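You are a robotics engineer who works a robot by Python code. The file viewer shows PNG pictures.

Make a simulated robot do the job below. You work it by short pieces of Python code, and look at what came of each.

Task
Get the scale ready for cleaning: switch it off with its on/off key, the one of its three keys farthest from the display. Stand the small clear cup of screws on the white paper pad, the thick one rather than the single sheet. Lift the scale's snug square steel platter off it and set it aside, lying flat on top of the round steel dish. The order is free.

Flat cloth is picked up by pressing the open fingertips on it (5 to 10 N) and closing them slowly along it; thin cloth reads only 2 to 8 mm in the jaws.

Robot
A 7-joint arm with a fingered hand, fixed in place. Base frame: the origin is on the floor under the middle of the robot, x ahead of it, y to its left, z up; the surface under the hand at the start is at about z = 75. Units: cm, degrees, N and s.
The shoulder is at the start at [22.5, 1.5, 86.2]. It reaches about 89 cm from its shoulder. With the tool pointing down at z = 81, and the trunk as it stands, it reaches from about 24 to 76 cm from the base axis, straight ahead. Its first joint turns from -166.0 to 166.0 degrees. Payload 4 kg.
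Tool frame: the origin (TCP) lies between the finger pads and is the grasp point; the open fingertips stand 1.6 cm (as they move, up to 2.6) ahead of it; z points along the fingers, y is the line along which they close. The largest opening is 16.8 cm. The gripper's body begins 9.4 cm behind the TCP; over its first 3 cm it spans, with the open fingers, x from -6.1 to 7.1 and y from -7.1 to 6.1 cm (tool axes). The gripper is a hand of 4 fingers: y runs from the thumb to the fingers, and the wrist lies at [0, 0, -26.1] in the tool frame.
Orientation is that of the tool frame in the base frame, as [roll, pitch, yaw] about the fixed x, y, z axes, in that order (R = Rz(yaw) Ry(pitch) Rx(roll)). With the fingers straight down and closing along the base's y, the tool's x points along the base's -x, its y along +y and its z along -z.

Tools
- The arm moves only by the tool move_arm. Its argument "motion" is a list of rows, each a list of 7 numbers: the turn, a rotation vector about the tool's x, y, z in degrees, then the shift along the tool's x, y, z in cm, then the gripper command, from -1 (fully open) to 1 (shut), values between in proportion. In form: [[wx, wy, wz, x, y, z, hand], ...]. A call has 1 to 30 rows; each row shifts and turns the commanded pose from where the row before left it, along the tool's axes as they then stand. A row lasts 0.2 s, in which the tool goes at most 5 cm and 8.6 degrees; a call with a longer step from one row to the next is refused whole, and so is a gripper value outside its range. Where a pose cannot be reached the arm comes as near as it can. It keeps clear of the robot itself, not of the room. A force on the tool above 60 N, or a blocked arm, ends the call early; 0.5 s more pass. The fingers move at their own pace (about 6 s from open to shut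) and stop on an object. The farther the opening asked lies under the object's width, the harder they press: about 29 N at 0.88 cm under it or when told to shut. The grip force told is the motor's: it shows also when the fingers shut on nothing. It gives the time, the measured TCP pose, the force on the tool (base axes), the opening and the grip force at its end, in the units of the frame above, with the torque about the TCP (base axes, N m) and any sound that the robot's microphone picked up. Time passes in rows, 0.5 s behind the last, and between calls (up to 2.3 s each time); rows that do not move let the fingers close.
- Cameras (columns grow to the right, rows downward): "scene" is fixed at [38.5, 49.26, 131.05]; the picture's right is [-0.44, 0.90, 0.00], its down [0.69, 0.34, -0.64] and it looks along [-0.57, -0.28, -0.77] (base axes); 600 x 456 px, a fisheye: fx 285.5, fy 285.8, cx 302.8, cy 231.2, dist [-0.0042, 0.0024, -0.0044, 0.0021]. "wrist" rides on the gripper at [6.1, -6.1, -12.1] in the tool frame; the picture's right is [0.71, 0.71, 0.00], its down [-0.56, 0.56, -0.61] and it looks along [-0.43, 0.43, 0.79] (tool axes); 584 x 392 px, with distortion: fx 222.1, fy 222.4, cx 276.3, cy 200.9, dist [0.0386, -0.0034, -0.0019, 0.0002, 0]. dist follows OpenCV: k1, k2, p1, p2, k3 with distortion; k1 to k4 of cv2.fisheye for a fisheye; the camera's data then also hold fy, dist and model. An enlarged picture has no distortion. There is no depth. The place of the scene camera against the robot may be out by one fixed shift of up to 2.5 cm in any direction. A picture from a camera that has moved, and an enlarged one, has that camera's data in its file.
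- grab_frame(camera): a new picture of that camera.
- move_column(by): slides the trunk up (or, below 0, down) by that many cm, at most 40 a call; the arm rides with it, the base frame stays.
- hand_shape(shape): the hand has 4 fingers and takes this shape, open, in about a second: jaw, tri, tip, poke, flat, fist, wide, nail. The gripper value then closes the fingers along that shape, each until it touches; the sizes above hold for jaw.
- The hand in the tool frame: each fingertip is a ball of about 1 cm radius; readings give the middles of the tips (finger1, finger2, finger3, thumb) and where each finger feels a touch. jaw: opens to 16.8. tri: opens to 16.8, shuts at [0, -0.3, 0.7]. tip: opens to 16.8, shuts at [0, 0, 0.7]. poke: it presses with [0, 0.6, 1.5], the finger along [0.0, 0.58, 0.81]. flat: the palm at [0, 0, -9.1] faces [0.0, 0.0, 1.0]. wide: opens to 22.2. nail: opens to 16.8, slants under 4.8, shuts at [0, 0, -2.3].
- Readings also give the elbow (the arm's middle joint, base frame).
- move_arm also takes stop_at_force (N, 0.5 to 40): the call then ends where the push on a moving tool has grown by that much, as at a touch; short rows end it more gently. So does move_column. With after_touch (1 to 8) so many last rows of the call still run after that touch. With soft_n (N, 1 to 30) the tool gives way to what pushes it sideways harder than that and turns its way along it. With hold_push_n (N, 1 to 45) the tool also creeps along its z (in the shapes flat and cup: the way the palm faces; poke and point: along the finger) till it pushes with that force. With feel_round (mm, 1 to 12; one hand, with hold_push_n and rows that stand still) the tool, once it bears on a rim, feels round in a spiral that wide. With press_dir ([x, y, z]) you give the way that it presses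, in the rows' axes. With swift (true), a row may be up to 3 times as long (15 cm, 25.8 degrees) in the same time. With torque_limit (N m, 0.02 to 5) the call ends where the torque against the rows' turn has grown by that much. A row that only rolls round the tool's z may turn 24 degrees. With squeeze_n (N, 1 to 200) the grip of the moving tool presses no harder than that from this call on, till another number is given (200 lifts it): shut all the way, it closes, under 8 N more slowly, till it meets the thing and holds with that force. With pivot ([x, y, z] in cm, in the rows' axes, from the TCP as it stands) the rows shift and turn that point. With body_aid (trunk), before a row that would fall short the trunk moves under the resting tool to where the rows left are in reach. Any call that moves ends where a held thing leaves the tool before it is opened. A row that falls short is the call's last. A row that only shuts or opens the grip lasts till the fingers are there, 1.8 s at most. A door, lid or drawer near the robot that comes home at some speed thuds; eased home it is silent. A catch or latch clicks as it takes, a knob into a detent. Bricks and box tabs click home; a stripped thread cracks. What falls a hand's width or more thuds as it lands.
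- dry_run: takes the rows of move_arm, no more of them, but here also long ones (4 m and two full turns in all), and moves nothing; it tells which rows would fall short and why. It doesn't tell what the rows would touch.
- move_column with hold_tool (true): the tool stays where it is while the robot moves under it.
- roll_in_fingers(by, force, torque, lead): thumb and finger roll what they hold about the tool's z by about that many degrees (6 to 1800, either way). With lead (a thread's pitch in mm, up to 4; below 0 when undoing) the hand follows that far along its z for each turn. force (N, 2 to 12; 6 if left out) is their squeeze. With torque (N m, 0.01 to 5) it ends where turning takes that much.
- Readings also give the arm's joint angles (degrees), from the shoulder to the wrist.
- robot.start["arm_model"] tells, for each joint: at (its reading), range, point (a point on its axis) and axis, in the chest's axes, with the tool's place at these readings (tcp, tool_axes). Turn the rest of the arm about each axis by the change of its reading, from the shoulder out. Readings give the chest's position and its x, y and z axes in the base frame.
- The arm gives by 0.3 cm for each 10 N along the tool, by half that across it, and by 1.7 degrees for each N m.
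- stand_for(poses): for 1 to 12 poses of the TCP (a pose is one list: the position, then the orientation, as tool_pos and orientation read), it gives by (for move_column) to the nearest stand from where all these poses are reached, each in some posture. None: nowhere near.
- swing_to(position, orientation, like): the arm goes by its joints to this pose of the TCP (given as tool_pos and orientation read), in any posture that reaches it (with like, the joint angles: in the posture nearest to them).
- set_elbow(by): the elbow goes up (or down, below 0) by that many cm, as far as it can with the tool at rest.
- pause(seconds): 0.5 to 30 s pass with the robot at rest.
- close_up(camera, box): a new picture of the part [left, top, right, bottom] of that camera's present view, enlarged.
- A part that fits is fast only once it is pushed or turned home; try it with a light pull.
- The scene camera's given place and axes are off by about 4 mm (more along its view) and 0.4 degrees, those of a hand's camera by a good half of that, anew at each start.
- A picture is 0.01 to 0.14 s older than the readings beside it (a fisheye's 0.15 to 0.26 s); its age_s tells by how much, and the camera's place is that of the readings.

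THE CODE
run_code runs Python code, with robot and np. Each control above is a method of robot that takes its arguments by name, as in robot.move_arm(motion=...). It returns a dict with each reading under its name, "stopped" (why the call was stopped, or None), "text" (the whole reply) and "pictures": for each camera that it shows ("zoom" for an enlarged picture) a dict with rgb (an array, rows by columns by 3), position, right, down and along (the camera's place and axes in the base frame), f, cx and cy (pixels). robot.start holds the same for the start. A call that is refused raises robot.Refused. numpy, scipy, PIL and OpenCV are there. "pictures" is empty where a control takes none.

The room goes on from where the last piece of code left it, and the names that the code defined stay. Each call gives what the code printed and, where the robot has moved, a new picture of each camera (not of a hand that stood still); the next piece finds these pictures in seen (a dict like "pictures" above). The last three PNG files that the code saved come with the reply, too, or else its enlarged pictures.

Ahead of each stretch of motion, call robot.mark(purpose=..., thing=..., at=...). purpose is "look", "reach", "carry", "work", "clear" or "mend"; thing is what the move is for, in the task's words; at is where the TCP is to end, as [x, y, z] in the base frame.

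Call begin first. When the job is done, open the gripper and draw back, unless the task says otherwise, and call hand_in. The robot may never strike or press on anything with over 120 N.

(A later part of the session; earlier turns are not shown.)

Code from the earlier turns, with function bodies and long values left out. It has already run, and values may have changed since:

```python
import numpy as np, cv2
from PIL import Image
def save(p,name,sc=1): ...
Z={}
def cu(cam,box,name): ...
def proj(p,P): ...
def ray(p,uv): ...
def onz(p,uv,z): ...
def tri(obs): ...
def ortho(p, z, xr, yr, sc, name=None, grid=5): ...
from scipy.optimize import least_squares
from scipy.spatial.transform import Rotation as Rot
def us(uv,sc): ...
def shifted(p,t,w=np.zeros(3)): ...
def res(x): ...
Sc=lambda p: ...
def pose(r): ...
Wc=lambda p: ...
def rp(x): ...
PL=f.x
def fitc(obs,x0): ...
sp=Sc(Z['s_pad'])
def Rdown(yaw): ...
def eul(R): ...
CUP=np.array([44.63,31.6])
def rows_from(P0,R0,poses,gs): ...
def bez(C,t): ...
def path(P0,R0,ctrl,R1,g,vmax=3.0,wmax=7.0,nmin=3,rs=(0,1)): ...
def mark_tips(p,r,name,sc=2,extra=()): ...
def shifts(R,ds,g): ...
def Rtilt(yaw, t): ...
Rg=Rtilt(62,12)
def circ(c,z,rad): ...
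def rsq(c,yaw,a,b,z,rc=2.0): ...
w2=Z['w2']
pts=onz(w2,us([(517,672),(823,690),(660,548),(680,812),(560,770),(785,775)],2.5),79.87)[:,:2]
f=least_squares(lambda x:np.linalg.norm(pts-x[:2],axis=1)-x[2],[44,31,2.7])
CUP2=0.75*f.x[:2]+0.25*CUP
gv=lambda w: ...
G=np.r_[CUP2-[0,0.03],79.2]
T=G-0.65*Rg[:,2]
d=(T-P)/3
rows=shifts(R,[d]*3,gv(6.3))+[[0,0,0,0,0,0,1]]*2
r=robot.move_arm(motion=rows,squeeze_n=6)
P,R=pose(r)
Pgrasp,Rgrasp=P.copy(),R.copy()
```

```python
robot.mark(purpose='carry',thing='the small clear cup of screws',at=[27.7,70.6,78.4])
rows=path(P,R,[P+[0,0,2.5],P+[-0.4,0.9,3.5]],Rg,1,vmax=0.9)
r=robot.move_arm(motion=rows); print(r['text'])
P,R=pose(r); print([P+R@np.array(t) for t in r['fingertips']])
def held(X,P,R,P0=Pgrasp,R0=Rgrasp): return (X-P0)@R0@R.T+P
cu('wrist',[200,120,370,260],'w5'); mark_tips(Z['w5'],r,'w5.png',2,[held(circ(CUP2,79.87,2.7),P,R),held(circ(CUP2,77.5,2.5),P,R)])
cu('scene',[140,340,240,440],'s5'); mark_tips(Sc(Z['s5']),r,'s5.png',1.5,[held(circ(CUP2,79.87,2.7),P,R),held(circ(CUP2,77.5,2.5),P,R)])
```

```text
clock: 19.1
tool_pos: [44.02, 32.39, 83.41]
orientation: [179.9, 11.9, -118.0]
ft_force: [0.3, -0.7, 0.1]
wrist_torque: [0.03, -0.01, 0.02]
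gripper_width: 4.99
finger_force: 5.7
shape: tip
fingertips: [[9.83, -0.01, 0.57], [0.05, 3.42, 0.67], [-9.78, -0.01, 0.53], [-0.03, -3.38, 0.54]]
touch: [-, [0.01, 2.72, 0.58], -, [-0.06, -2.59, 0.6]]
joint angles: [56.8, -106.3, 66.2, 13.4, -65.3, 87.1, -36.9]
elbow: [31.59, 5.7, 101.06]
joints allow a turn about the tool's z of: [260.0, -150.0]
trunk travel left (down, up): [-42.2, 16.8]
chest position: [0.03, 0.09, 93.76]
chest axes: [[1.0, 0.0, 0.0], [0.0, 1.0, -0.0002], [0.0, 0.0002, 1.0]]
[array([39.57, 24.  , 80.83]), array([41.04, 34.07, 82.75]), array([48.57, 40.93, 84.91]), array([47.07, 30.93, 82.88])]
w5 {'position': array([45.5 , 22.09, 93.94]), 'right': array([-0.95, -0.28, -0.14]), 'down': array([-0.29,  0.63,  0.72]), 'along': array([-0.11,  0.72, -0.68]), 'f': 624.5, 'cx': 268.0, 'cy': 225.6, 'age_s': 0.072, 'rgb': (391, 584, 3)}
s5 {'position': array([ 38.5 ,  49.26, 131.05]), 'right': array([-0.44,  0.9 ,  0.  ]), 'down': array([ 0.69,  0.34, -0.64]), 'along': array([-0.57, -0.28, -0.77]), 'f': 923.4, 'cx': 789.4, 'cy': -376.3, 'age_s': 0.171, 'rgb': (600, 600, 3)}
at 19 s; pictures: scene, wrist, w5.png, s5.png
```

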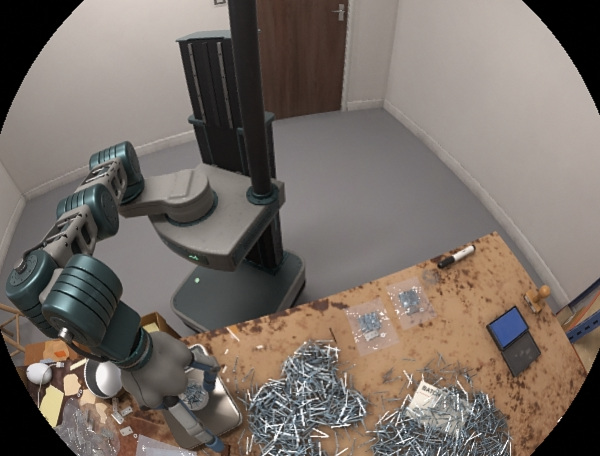

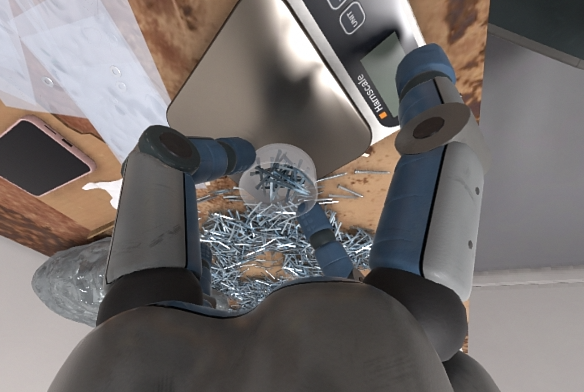

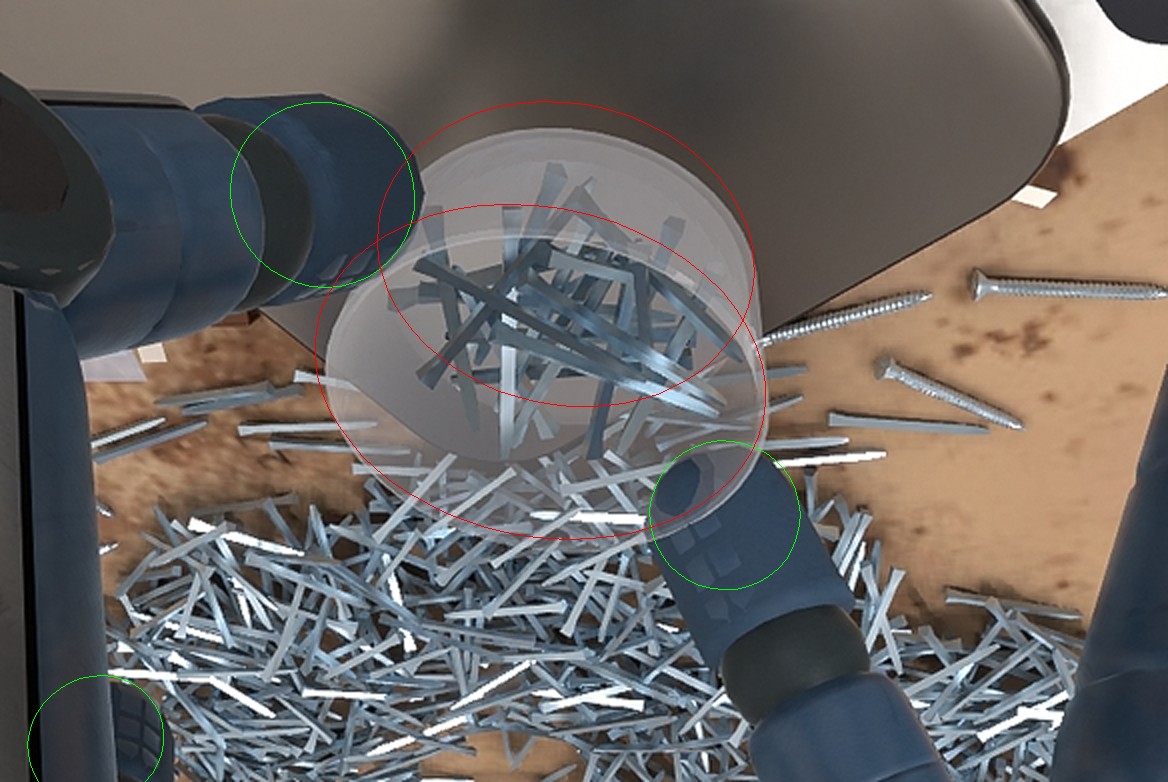

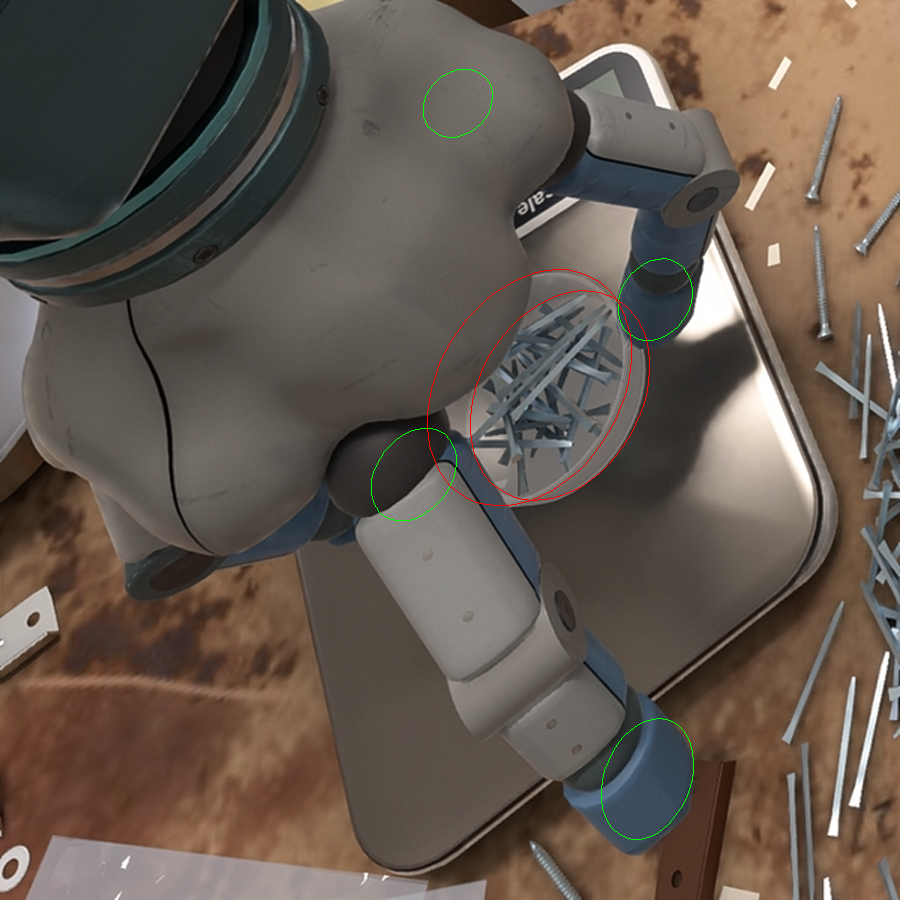

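```python
def fitcup(p,rim,base,x0,fix=None,sc=2):
    def rs_(x):
        n=Rot.from_rotvec([np.radians(x[3]),np.radians(x[4]),0]).apply([0,0,1]); c=x[:3]; out=[]
        rr,rb,h=(x[5:8] if fix is None else fix)
        for L,cc,rad in((rim,c+h*n,rr),(base,c,rb)):
            d=ray(p,us(L,sc)); t=((cc-p['position'])@n)/(d@n); X=p['position']+d*t[:,None]
            out+=list((np.linalg.norm(X-cc,axis=1)-rad)/0.02)
        if fix is None: out+=[(x[2]-77.5)/0.01,x[3]/0.1,x[4]/0.1,(x[7]-2.35)/0.1]
        return out
    f=least_squares(rs_,x0); return f.x,f.fun
x,e=fitcup(Z['w3'],[(315,320),(500,188),(744,365),(560,510),(380,215),(650,222),(400,462),(690,470)],[(530,90),(420,135),(660,124),(725,195),(390,175)],[44.4,31.4,77.5,0,0,2.65,2.45,2.35]); print(x,e)
CUPD=x[5:8]
x,e=fitcup(Z['w5'],[(324,368),(520,229),(769,420),(585,552),(400,252),(680,275),(410,495),(720,508)],[(560,127),(440,164),(690,160),(750,225),(490,138),(630,135)],[44,32.4,81,0,0],CUPD); print(x,e, R.T@(x[:3]-P))
CUPT=R.T@(x[:3]-P)
PADC=np.array([[23.47,67.53],[31.12,66.6],[32.51,78.99],[24.97,80.05]])
SPOT=np.array([27.75,71.0,75.86])
Rp=Rtilt(70,12)
T=SPOT-Rp@CUPT+[0,0,3.0]
rows=path(P,R,[P+[-2,5,2.5],T+[2,-5,4],T],Rp,1,vmax=2.3); print(len(rows),T)
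print(robot.dry_run(motion=rows)['text'])
```

```text
[44.43 31.35 77.5   0.    0.02  2.64  2.41  2.4 ] [ 1.12 -2.14 -1.23  0.11  1.26  1.63  0.57 -1.32 -0.69 -1.47  0.47  1.99
 -0.3   0.02  0.01  0.15  0.46]
[43.86 32.48 81.03 -1.07  2.04] [ 3.27 -1.01 -0.3   0.29  0.56  1.29 -0.52 -2.38 -2.78 -0.17  2.23  2.55
 -2.16 -0.45] [0.48 0.18 2.33]
27 [27.92 70.93 81.24]
every row is in reach
fingertips at the last pose, as now bent (base frame): [[24.7, 62.0, 78.6], [24.9, 72.2, 80.5], [31.4, 80.0, 82.7], [31.3, 69.8, 80.6]]
at 19 s; pictures: scene, wrist
```

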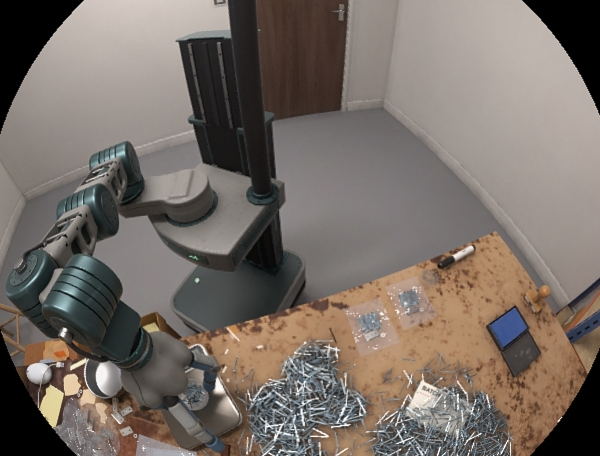

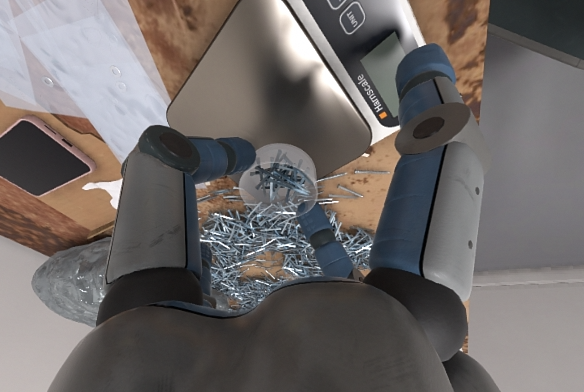

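```python
T=SPOT-Rp@CUPT+[0,0,3.5]
rows=path(P,R,[P+[-2,5,2.5],T+[2,-5,3.5],T],Rp,1,vmax=2.2); print(len(rows),T)
r=robot.move_arm(motion=rows); print(r['text'])
P,R=pose(r); print([P+R@np.array(t) for t in r['fingertips']]); C=P+R@CUPT; print('cup',C)
pad=np.c_[PADC,np.full(4,75.86)]
cu('wrist',[170,50,420,260],'w6'); mark_tips(Z['w6'],r,'w6.png',2.5,[pad,circ(C,75.86,2.41)])
cu('scene',[365,335,485,455],'s6'); mark_tips(Sc(Z['s6']),r,'s6.png',1.7,[pad,circ(C,75.86,2.41)])
```

```text
28 [27.92 70.93 81.74]
clock: 25.2
tool_pos: [27.99, 70.95, 81.7]
orientation: [-179.6, 11.9, -110.1]
ft_force: [-0.2, -0.2, 0.2]
wrist_torque: [0.02, 0.0, 0.01]
gripper_width: 4.9
finger_force: 6.4
shape: tip
fingertips: [[9.83, -0.01, 0.57], [0.03, 3.24, 0.6], [-9.78, -0.01, 0.53], [0.08, -3.44, 0.69]]
touch: [-, [0.04, 2.61, 0.64], -, [-0.12, -2.78, 0.59]]
joint angles: [-67.6, -2.9, 73.5, 4.0, -31.5, 90.8, -57.9]
elbow: [21.02, 40.26, 97.96]
joints allow a turn about the tool's z of: [230.0, -110.0]
trunk travel left (down, up): [-42.2, 16.8]
chest position: [0.03, 0.09, 93.79]
chest axes: [[1.0, 0.0001, -0.0001], [-0.0001, 1.0, -0.0002], [0.0001, 0.0002, 1.0]]
[array([24.74, 62.02, 79.12]), array([24.99, 72.15, 81.08]), array([31.33, 80.03, 83.2 ]), array([31.25, 69.82, 81.03])]
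cup [27.84 71.01 79.32]
w6 {'position': array([30.82, 61.12, 92.22]), 'right': array([-0.9 , -0.41, -0.15]), 'down': array([-0.38,  0.59,  0.71]), 'along': array([-0.2 ,  0.7 , -0.69]), 'f': 420.8, 'cx': 257.8, 'cy': 279.6, 'age_s': 0.09, 'rgb': (391, 584, 3)}
s6 {'position': array([ 38.5 ,  49.26, 131.05]), 'right': array([-0.44,  0.9 ,  0.  ]), 'down': array([ 0.69,  0.34, -0.64]), 'along': array([-0.57, -0.28, -0.77]), 'f': 697.9, 'cx': -135.6, 'cy': -270.1, 'age_s': 0.189, 'rgb': (600, 600, 3)}
at 25 s; pictures: scene, wrist, w6.png, s6.png
```

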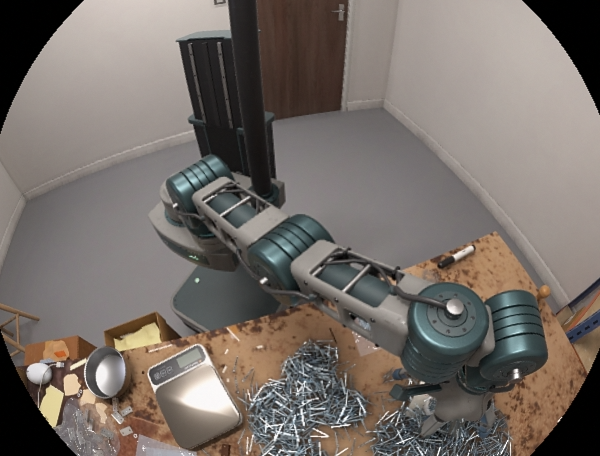

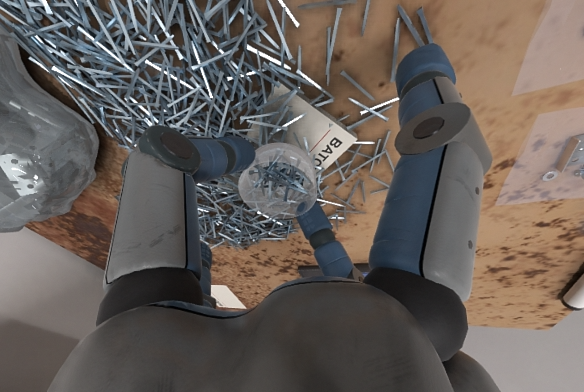

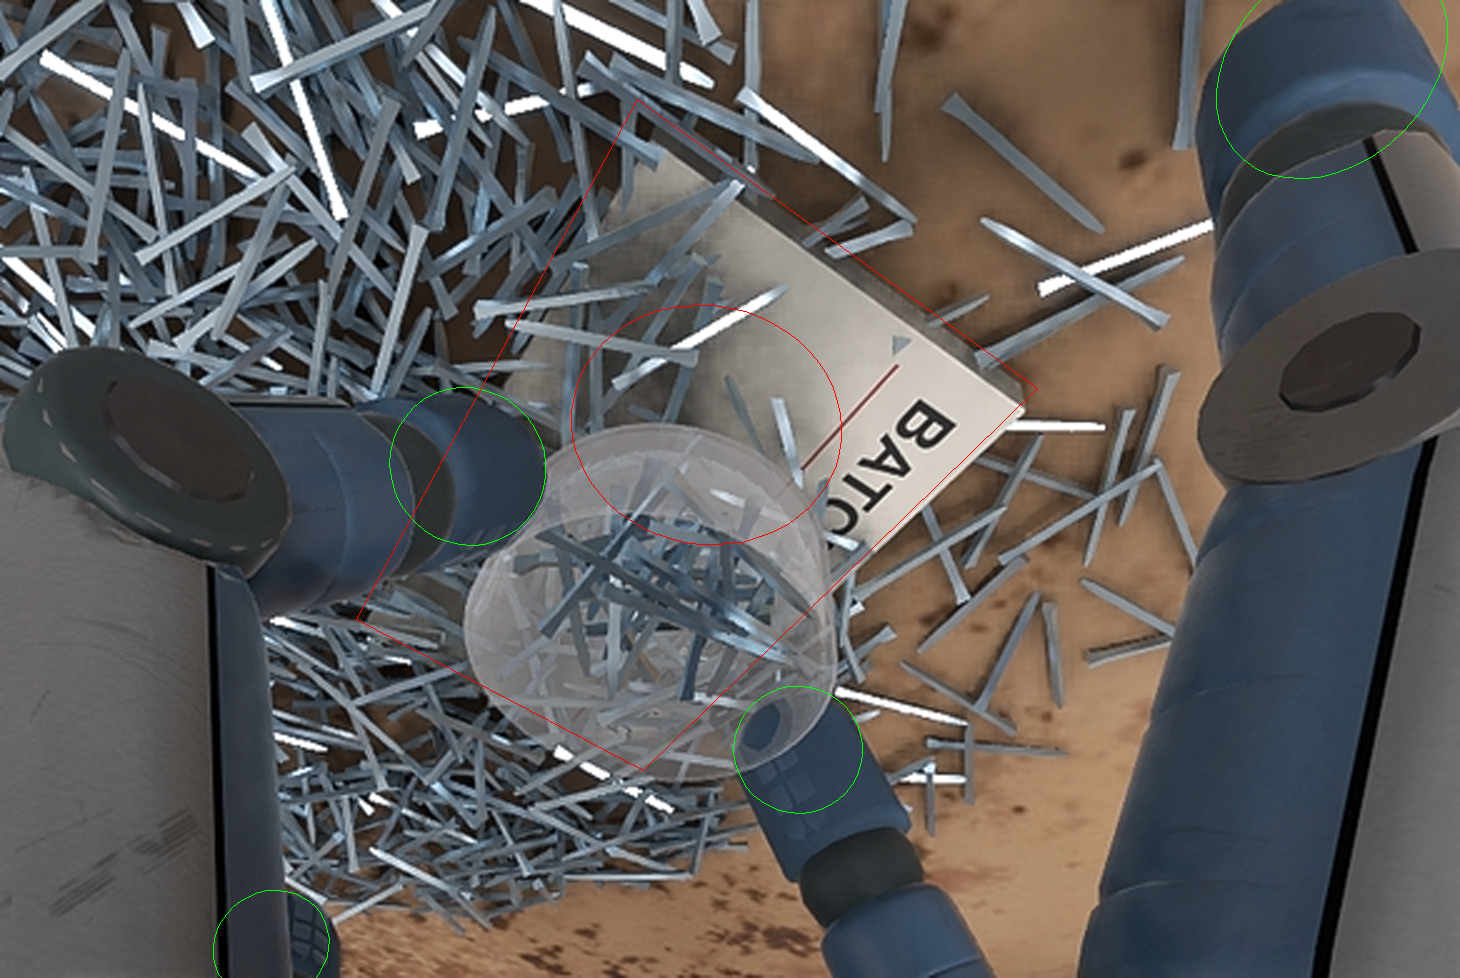

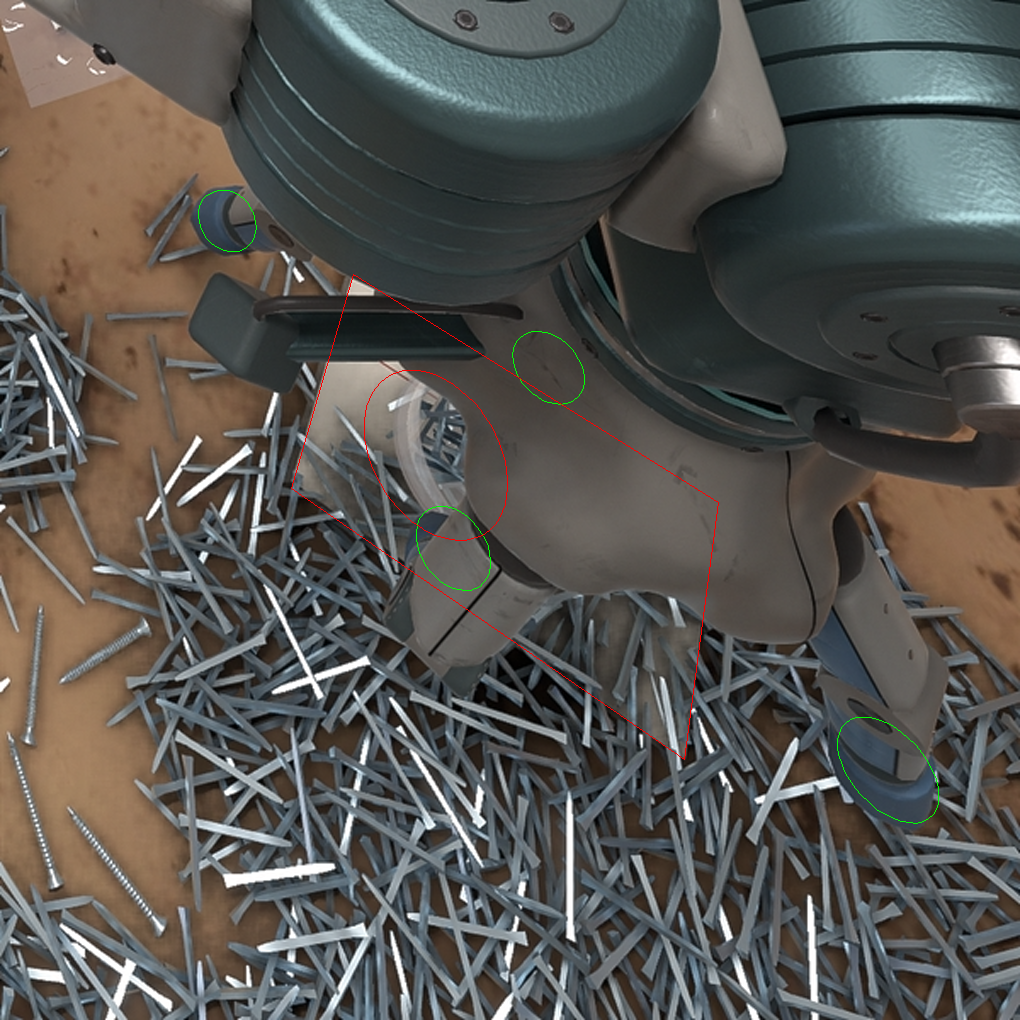

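```python
w6=Z['w6']
A,B,D=onz(w6,us([(1026,410),(668,153),(850,575)],2.5),75.86); print(A,B,D)
print('corner tri',tri([(w6,us((1026,410),2.5)),(sp,us((261,107),1.7)),(Wc(Z['w_pad2']),us((352,174),1.7))]))
print('foot',onz(w6,us((1022,378),2.5),75))
ea=(B-A)/np.linalg.norm(B-A); eb=(D-A)/np.linalg.norm(D-A); print(ea,eb,(C-A)@ea,(C-A)@eb)
x,e=fitcup(w6,[(464,630),(838,668),(680,780),(535,735),(790,748),(500,560)],[(662,423),(560,457),(770,453),(820,510),(610,431),(720,430)],[*C,0,0],CUPD,2.5); print(x,e,R.T@(x[:3]-P))
SPOT=A+3.45*ea+3.35*eb; print(SPOT)
Rq=Rtilt(70,9.5)
T=SPOT-Rq@CUPT+[0,0,1.0]
rows=path(P,R,[T+[0,0,1],T],Rq,1,vmax=0.5)+shifts(Rq,[[0,0,-0.12]]*11,1); print(len(rows),T)
print(robot.dry_run(motion=rows)['text'])
mark_tips(w6,r,'w6.png',2.5,[circ(SPOT,75.86,2.41)])
mark_tips(sp,r,'sp.png',1.7,[circ(SPOT-(A-np.r_[PADC[0],75.86]),75.86,2.41)])
cu('scene',[142,340,250,454],'s_sc2'); mark_tips(Sc(Z['s_sc2']),r,'s_sc2.png',2,[rsq(PL[:2],PL[2],PL[3],PL[4],PL[5])])
```

```text
[23.36 67.93 75.86] [30.42 67.05 75.86] [23.96 72.37 75.86]
corner tri (array([23.41, 67.74, 75.77]), [0.21438161205383066, 0.1735163580772728, 0.050616486207030735])
foot [[23.42 67.83 75.  ]]
[ 0.99 -0.12  0.  ] [0.13 0.99 0.  ] 4.056851686530217 3.6512619399527853
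[27.92 71.12 79.23 -2.52 -0.65] [ 2.66 -1.07  0.84 -0.02 -2.37 -1.14 -0.72 -1.73  2.01  1.34 -1.73  1.29] [0.38 0.14 2.45]
[27.23 70.82 75.86]
19 [27.43 70.85 79.24]
every row is in reach
fingertips at the last pose, as now bent (base frame): [[24.2, 61.7, 75.7], [24.4, 72.0, 77.3], [30.8, 79.9, 78.9], [30.7, 69.7, 77.1]]
s_sc2 {'position': array([ 38.5 ,  49.26, 131.05]), 'right': array([-0.44,  0.9 ,  0.  ]), 'down': array([ 0.69,  0.34, -0.64]), 'along': array([-0.57, -0.28, -0.77]), 'f': 783.6, 'cx': 708.4, 'cy': -317.9, 'age_s': 0.189, 'rgb': (600, 600, 3)}
at 25 s; pictures: scene, wrist, w6.png, sp.png, s_sc2.png
```

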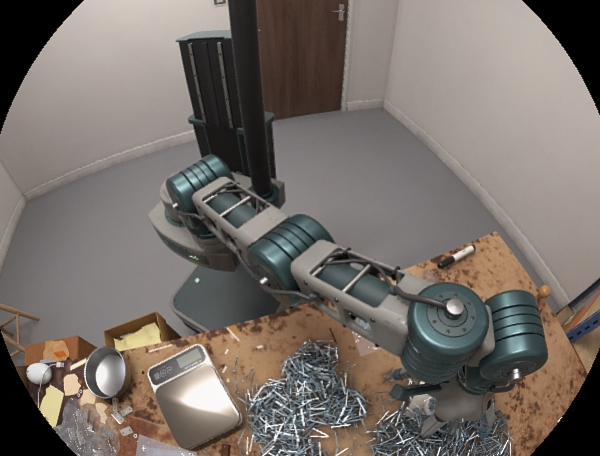

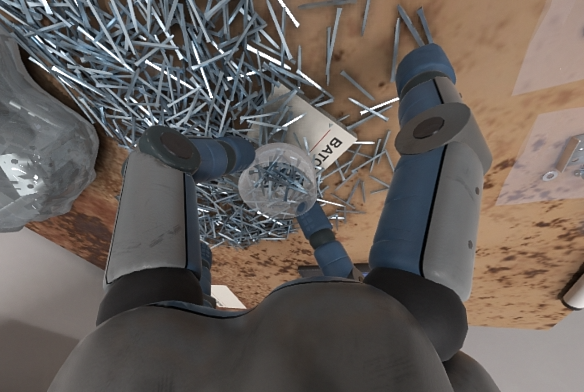

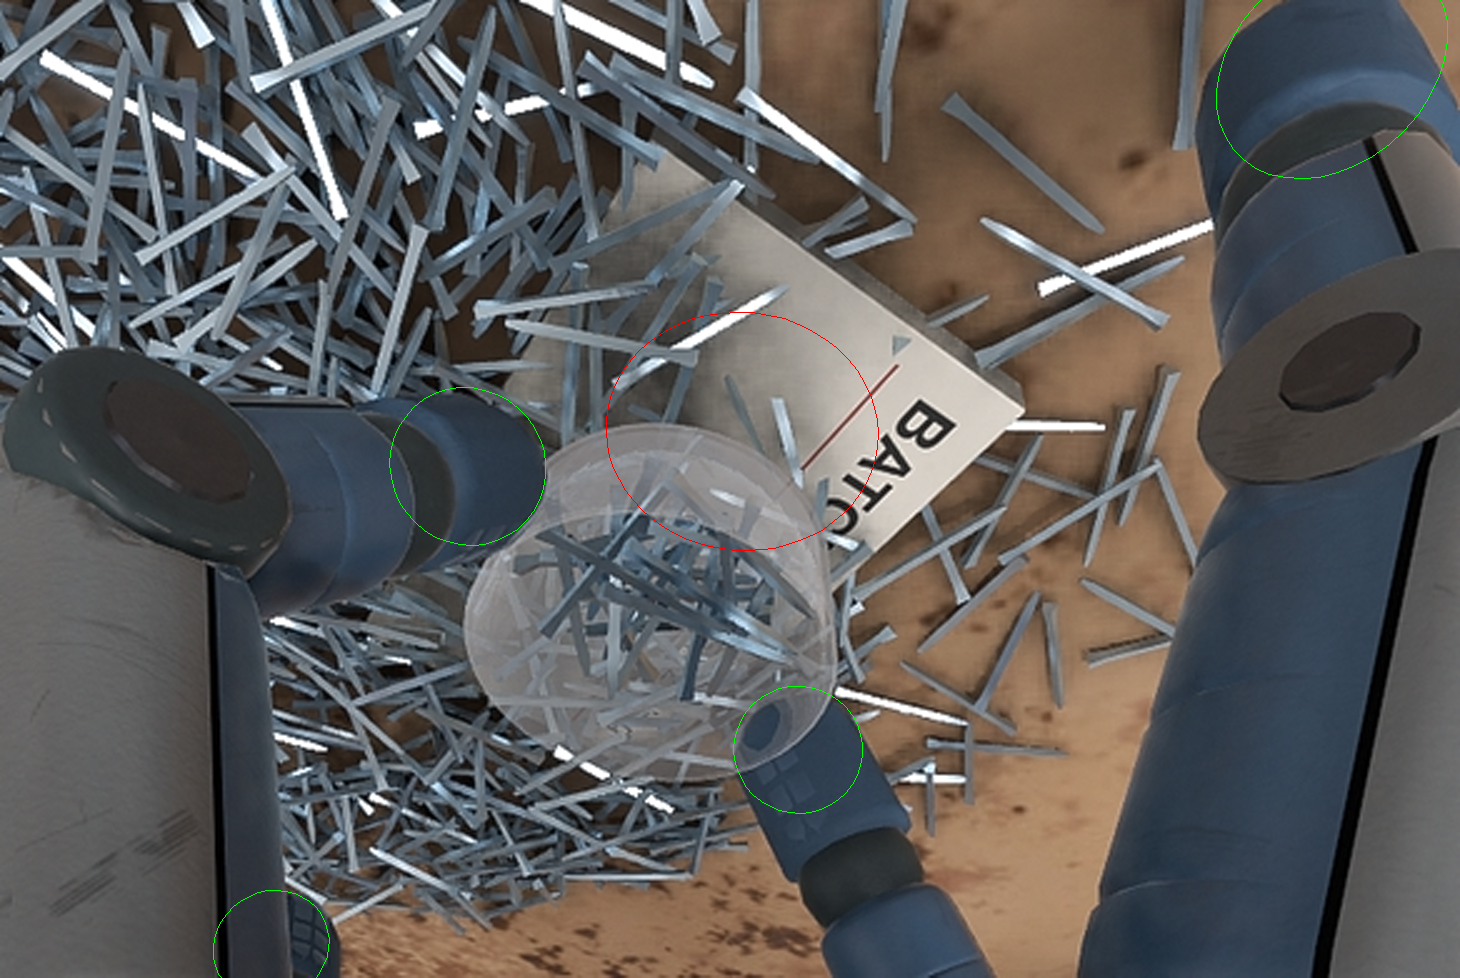

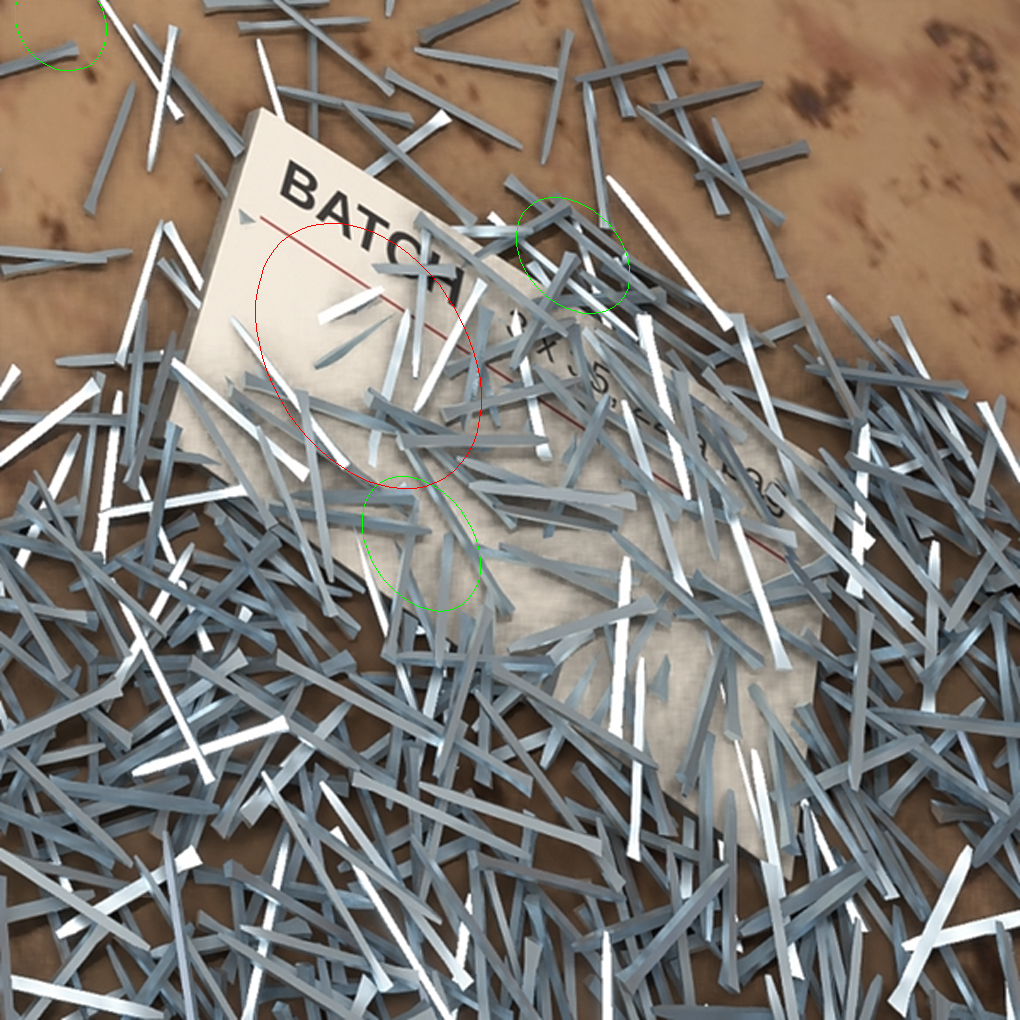

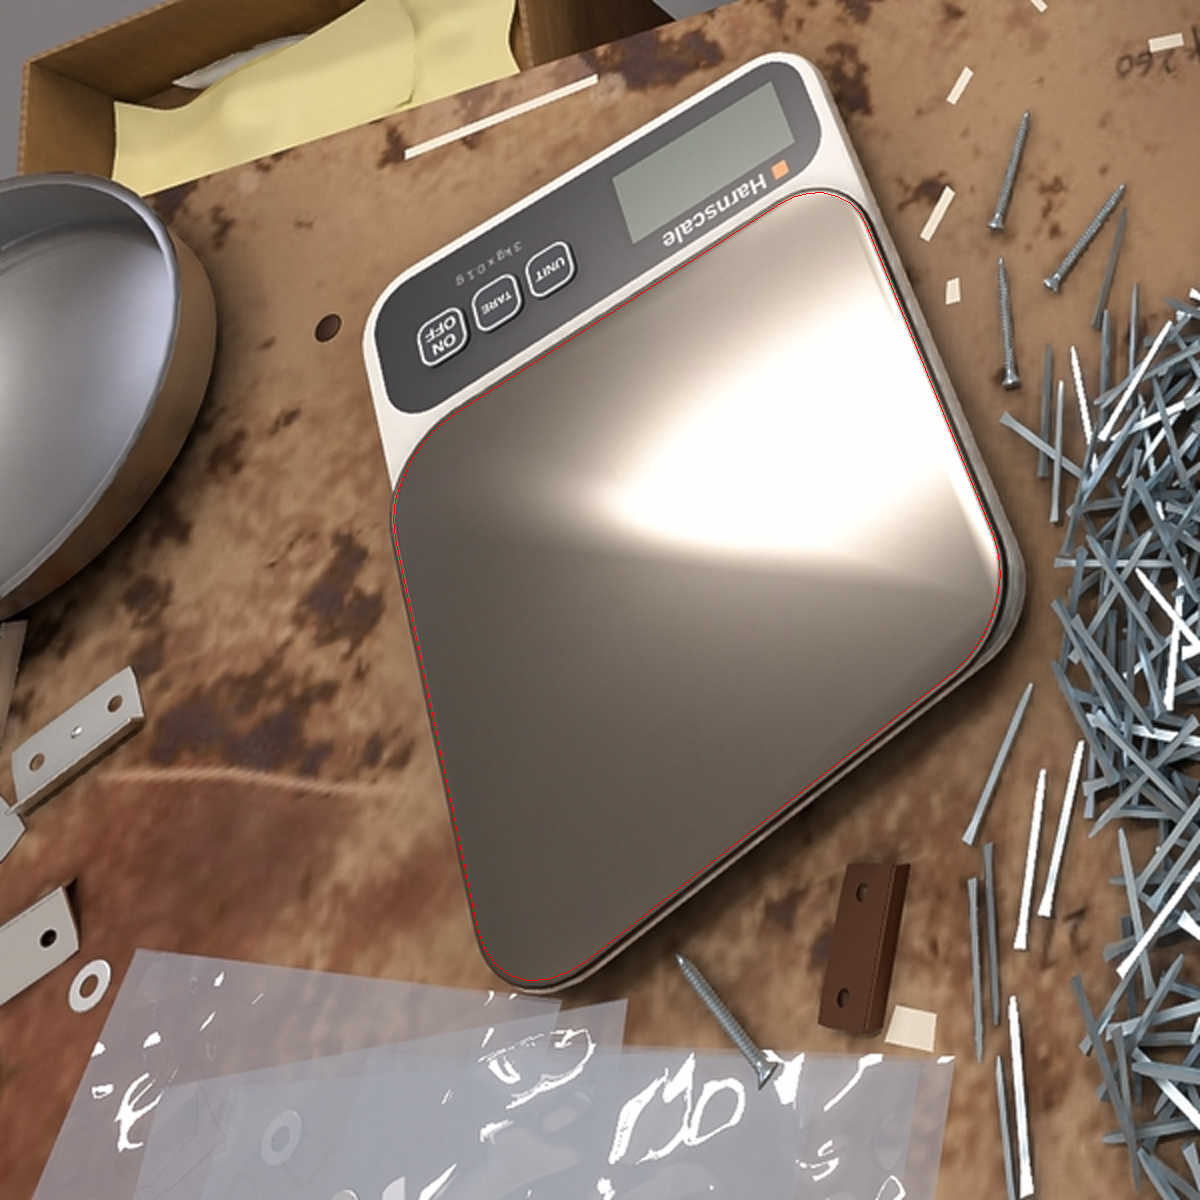

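```python
robot.mark(purpose='carry',thing='the small clear cup of screws',at=[27.4,70.85,78.25])
r=robot.move_arm(motion=rows,stop_at_force=2); print(r['text'])
P,R=pose(r); print([P+R@np.array(t) for t in r['fingertips']]); C=P+R@CUPT; print('cup',C)
cu('wrist',[200,110,370,250],'w7'); mark_tips(Z['w7'],r,'w7.png',2,[circ(C,75.86,2.41)])
```

```text
clock: 27.1
tool_pos: [27.53, 70.76, 79.78]
orientation: [-179.9, 9.9, -110.2]
ft_force: [-0.1, -0.5, 0.3]
wrist_torque: [0.0, 0.0, 0.02]
gripper_width: 4.92
finger_force: 6.2
shape: tip
fingertips: [[9.83, -0.01, 0.57], [0.03, 3.24, 0.6], [-9.78, -0.01, 0.53], [0.08, -3.44, 0.69]]
touch: [-, [0.09, 2.58, 0.62], -, [-0.11, -2.68, 0.62]]
joint angles: [-71.7, 2.0, 74.6, 5.5, -30.5, 90.1, -59.6]
elbow: [20.44, 40.51, 97.49]
joints allow a turn about the tool's z of: [290.0, -110.0]
trunk travel left (down, up): [-42.2, 16.8]
chest position: [0.03, 0.09, 93.77]
chest axes: [[1.0, 0.0, 0.0], [0.0, 1.0, -0.0002], [0.0, 0.0002, 1.0]]
stopped in row 7: the force on the tool changed by as much as was asked; the commanded pose now lies on the row's line, as far along as the tool got
[array([24.23, 61.76, 77.53]), array([24.52, 71.95, 79.18]), array([30.9 , 79.88, 80.94]), array([30.77, 69.61, 79.09])]
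cup [27.34 70.75 77.4 ]
w7 {'position': array([30.52, 61.13, 90.77]), 'right': array([-0.9 , -0.41, -0.12]), 'down': array([-0.37,  0.61,  0.7 ]), 'along': array([-0.21,  0.68, -0.7 ]), 'f': 625.6, 'cx': 267.8, 'cy': 253.3, 'age_s': 0.097, 'rgb': (391, 584, 3)}
at 27 s; pictures: scene, wrist, w7.png
```

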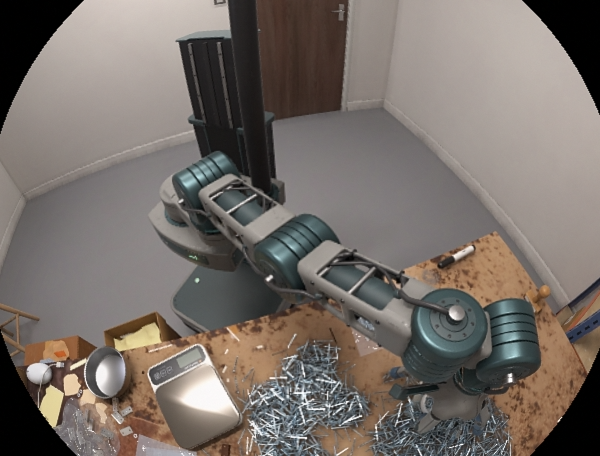

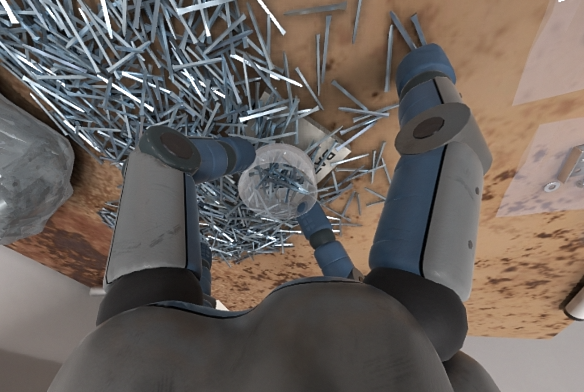

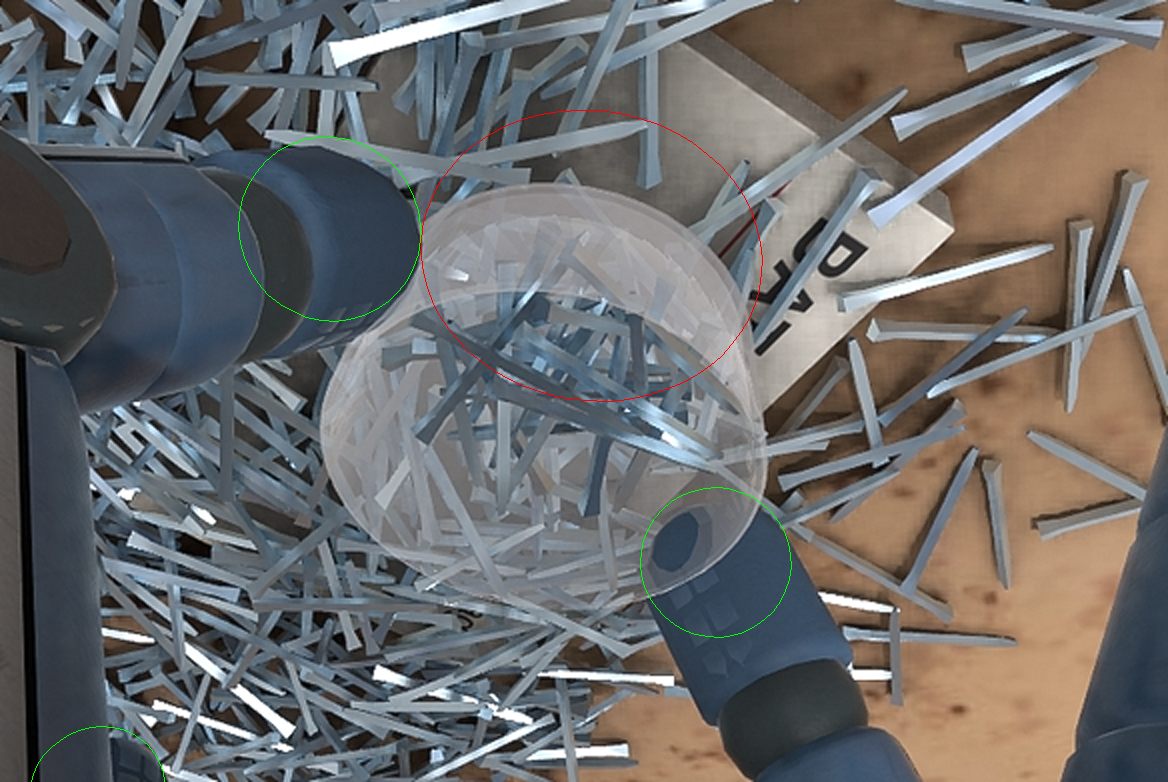

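```python
cu('scene',[230,325,380,455],'s8'); 
a=ortho(Sc(Z['s_m']),75,(15,55),(30,70),18,None,0); b=ortho(Sc(Z['s8']),75,(15,55),(30,70),18,None,0)
save(np.hstack([a,b]),'cmp.png')
cu('wrist',[170,50,420,260],'w8'); 
a=ortho(Z['w6'],75.86,(20,38),(60,80),36,None,0); b=ortho(Z['w8'],75.86,(20,38),(60,80),36,None,0)
save(np.hstack([a,b]),'cmp2.png')
cu('scene',[365,335,485,455],'s9'); save(np.hstack([Z['s6']['rgb'],Z['s9']['rgb']]),'cmp3.png',1.2)
import os
for n in('cmp.png','cmp2.png','cmp3.png'): Image.open(n).copy().save('x'+n)
```

```text
s8 {'position': array([ 38.5 ,  49.26, 131.05]), 'right': array([-0.44,  0.9 ,  0.  ]), 'down': array([ 0.69,  0.34, -0.64]), 'along': array([-0.57, -0.28, -0.77]), 'f': 864.3, 'cx': 290.3, 'cy': -294.4, 'age_s': 0.173, 'rgb': (600, 600, 3)}
w8 {'position': array([30.52, 61.13, 90.76]), 'right': array([-0.9 , -0.41, -0.12]), 'down': array([-0.37,  0.61,  0.7 ]), 'along': array([-0.21,  0.68, -0.7 ]), 'f': 420.8, 'cx': 257.8, 'cy': 279.6, 'age_s': 0.091, 'rgb': (391, 584, 3)}
s9 {'position': array([ 38.5 ,  49.26, 131.05]), 'right': array([-0.44,  0.9 ,  0.  ]), 'down': array([ 0.69,  0.34, -0.64]), 'along': array([-0.57, -0.28, -0.77]), 'f': 697.9, 'cx': -135.6, 'cy': -270.1, 'age_s': 0.19, 'rgb': (600, 600, 3)}
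at 31 s; pictures: xcmp.png, xcmp2.png, xcmp3.png
```

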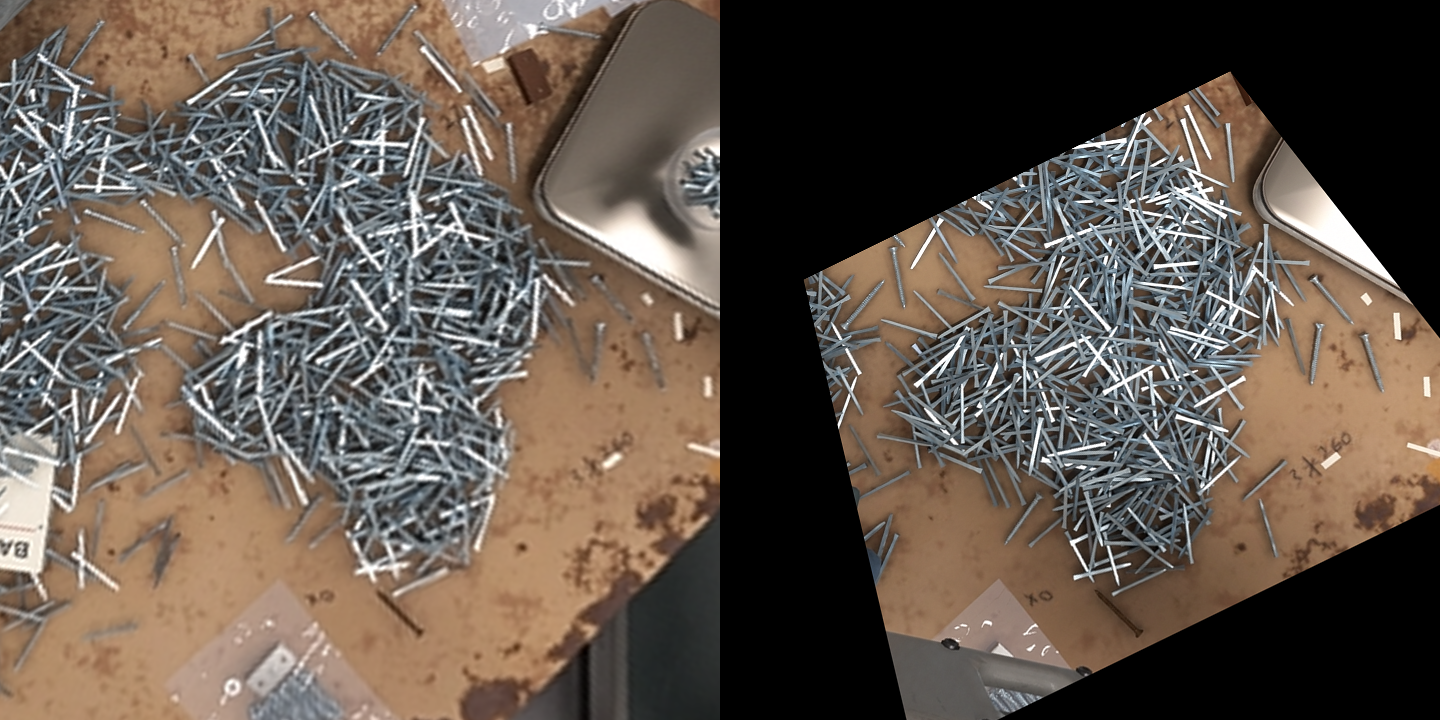

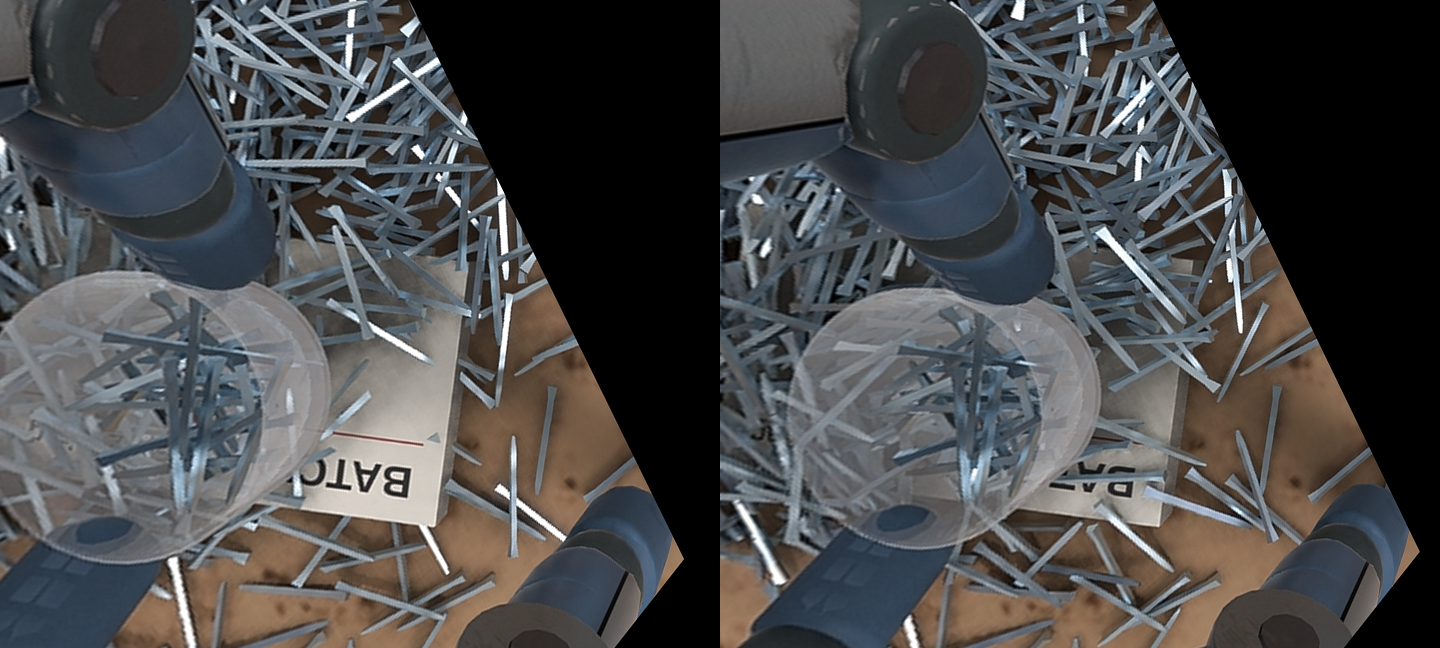

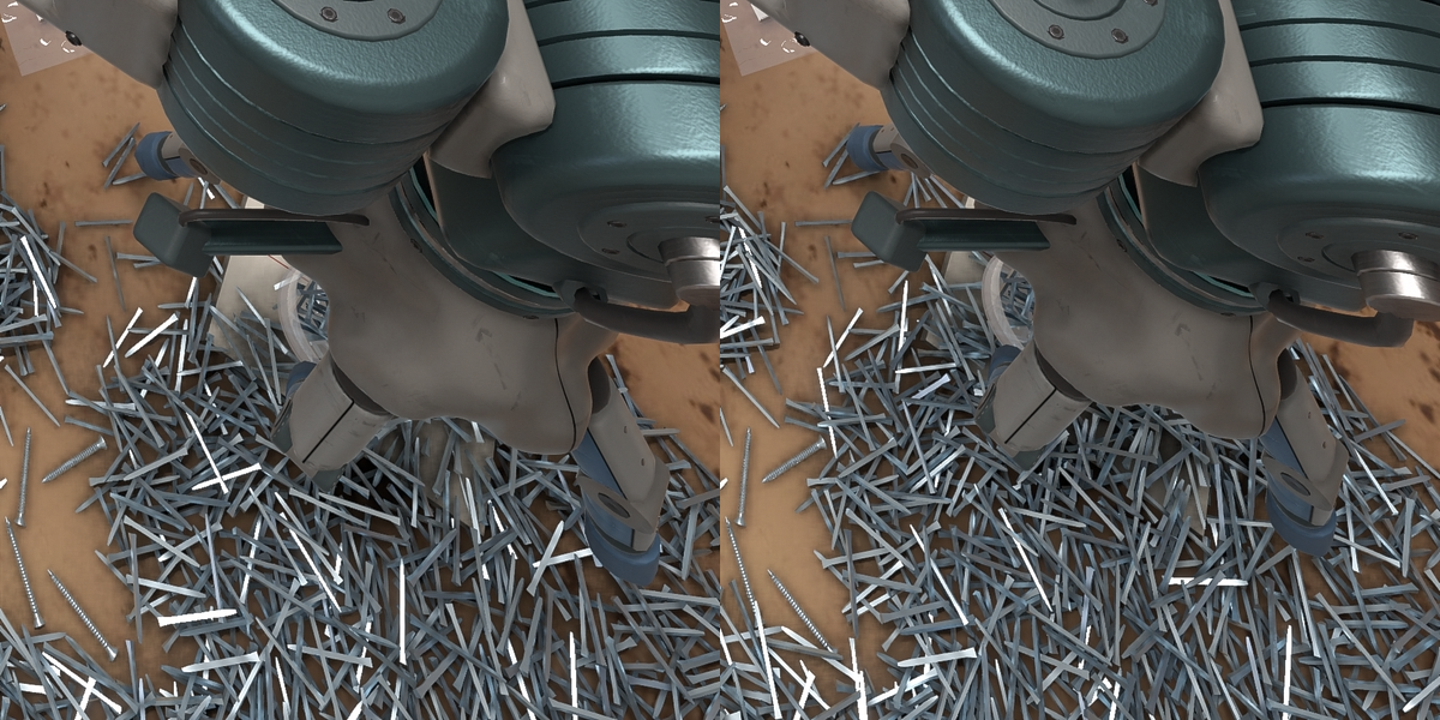

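```python
rows=shifts(R,[[-0.02,0,-0.15]]*6+[[0,0,-0.1]]*9,1)
w=Rot.from_matrix(R.T@Rq).as_rotvec(degrees=True)/4
for i in range(4): rows[i][:3]=[float(v) for v in w]
r=robot.move_arm(motion=rows,stop_at_force=4); print(r['text'])
P,R=pose(r); print([P+R@np.array(t) for t in r['fingertips']]); C=P+R@CUPT; print('cup',C)
cu('wrist',[200,110,370,250],'w9'); mark_tips(Z['w9'],r,'w9.png',2,[circ(C,75.86,2.41)])
```

```text
clock: 34.9
tool_pos: [27.5, 70.79, 79.67]
orientation: [179.8, 9.5, -109.6]
ft_force: [0.3, -0.6, 3.1]
wrist_torque: [-0.03, -0.04, -0.02]
gripper_width: 4.93
finger_force: 6.1
shape: tip
fingertips: [[9.83, -0.01, 0.57], [0.03, 3.24, 0.6], [-9.78, -0.01, 0.53], [0.08, -3.44, 0.69]]
touch: [-, [0.1, 2.67, 0.57], -, [-0.09, -2.64, 0.56]]
joint angles: [-71.5, 1.8, 74.1, 6.9, -30.5, 89.4, -60.1]
elbow: [20.42, 40.05, 97.68]
joints allow a turn about the tool's z of: [260.0, -110.0]
trunk travel left (down, up): [-42.2, 16.8]
chest position: [0.03, 0.08, 93.78]
chest axes: [[1.0, 0.0, 0.0001], [0.0, 1.0, -0.0001], [-0.0001, 0.0001, 1.0]]
stopped in row 6: the force on the tool changed by as much as was asked; the commanded pose now lies on the row's line, as far along as the tool got
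[array([24.29, 61.74, 77.49]), array([24.47, 71.94, 79.08]), array([30.77, 79.96, 80.76]), array([30.75, 69.67, 78.96])]
cup [27.29 70.77 77.3 ]
w9 {'position': array([30.48, 61.19, 90.55]), 'right': array([-0.9 , -0.42, -0.11]), 'down': array([-0.37,  0.61,  0.7 ]), 'along': array([-0.22,  0.67, -0.7 ]), 'f': 625.6, 'cx': 267.8, 'cy': 253.3, 'age_s': 0.099, 'rgb': (391, 584, 3)}
at 35 s; pictures: scene, wrist, w9.png
```

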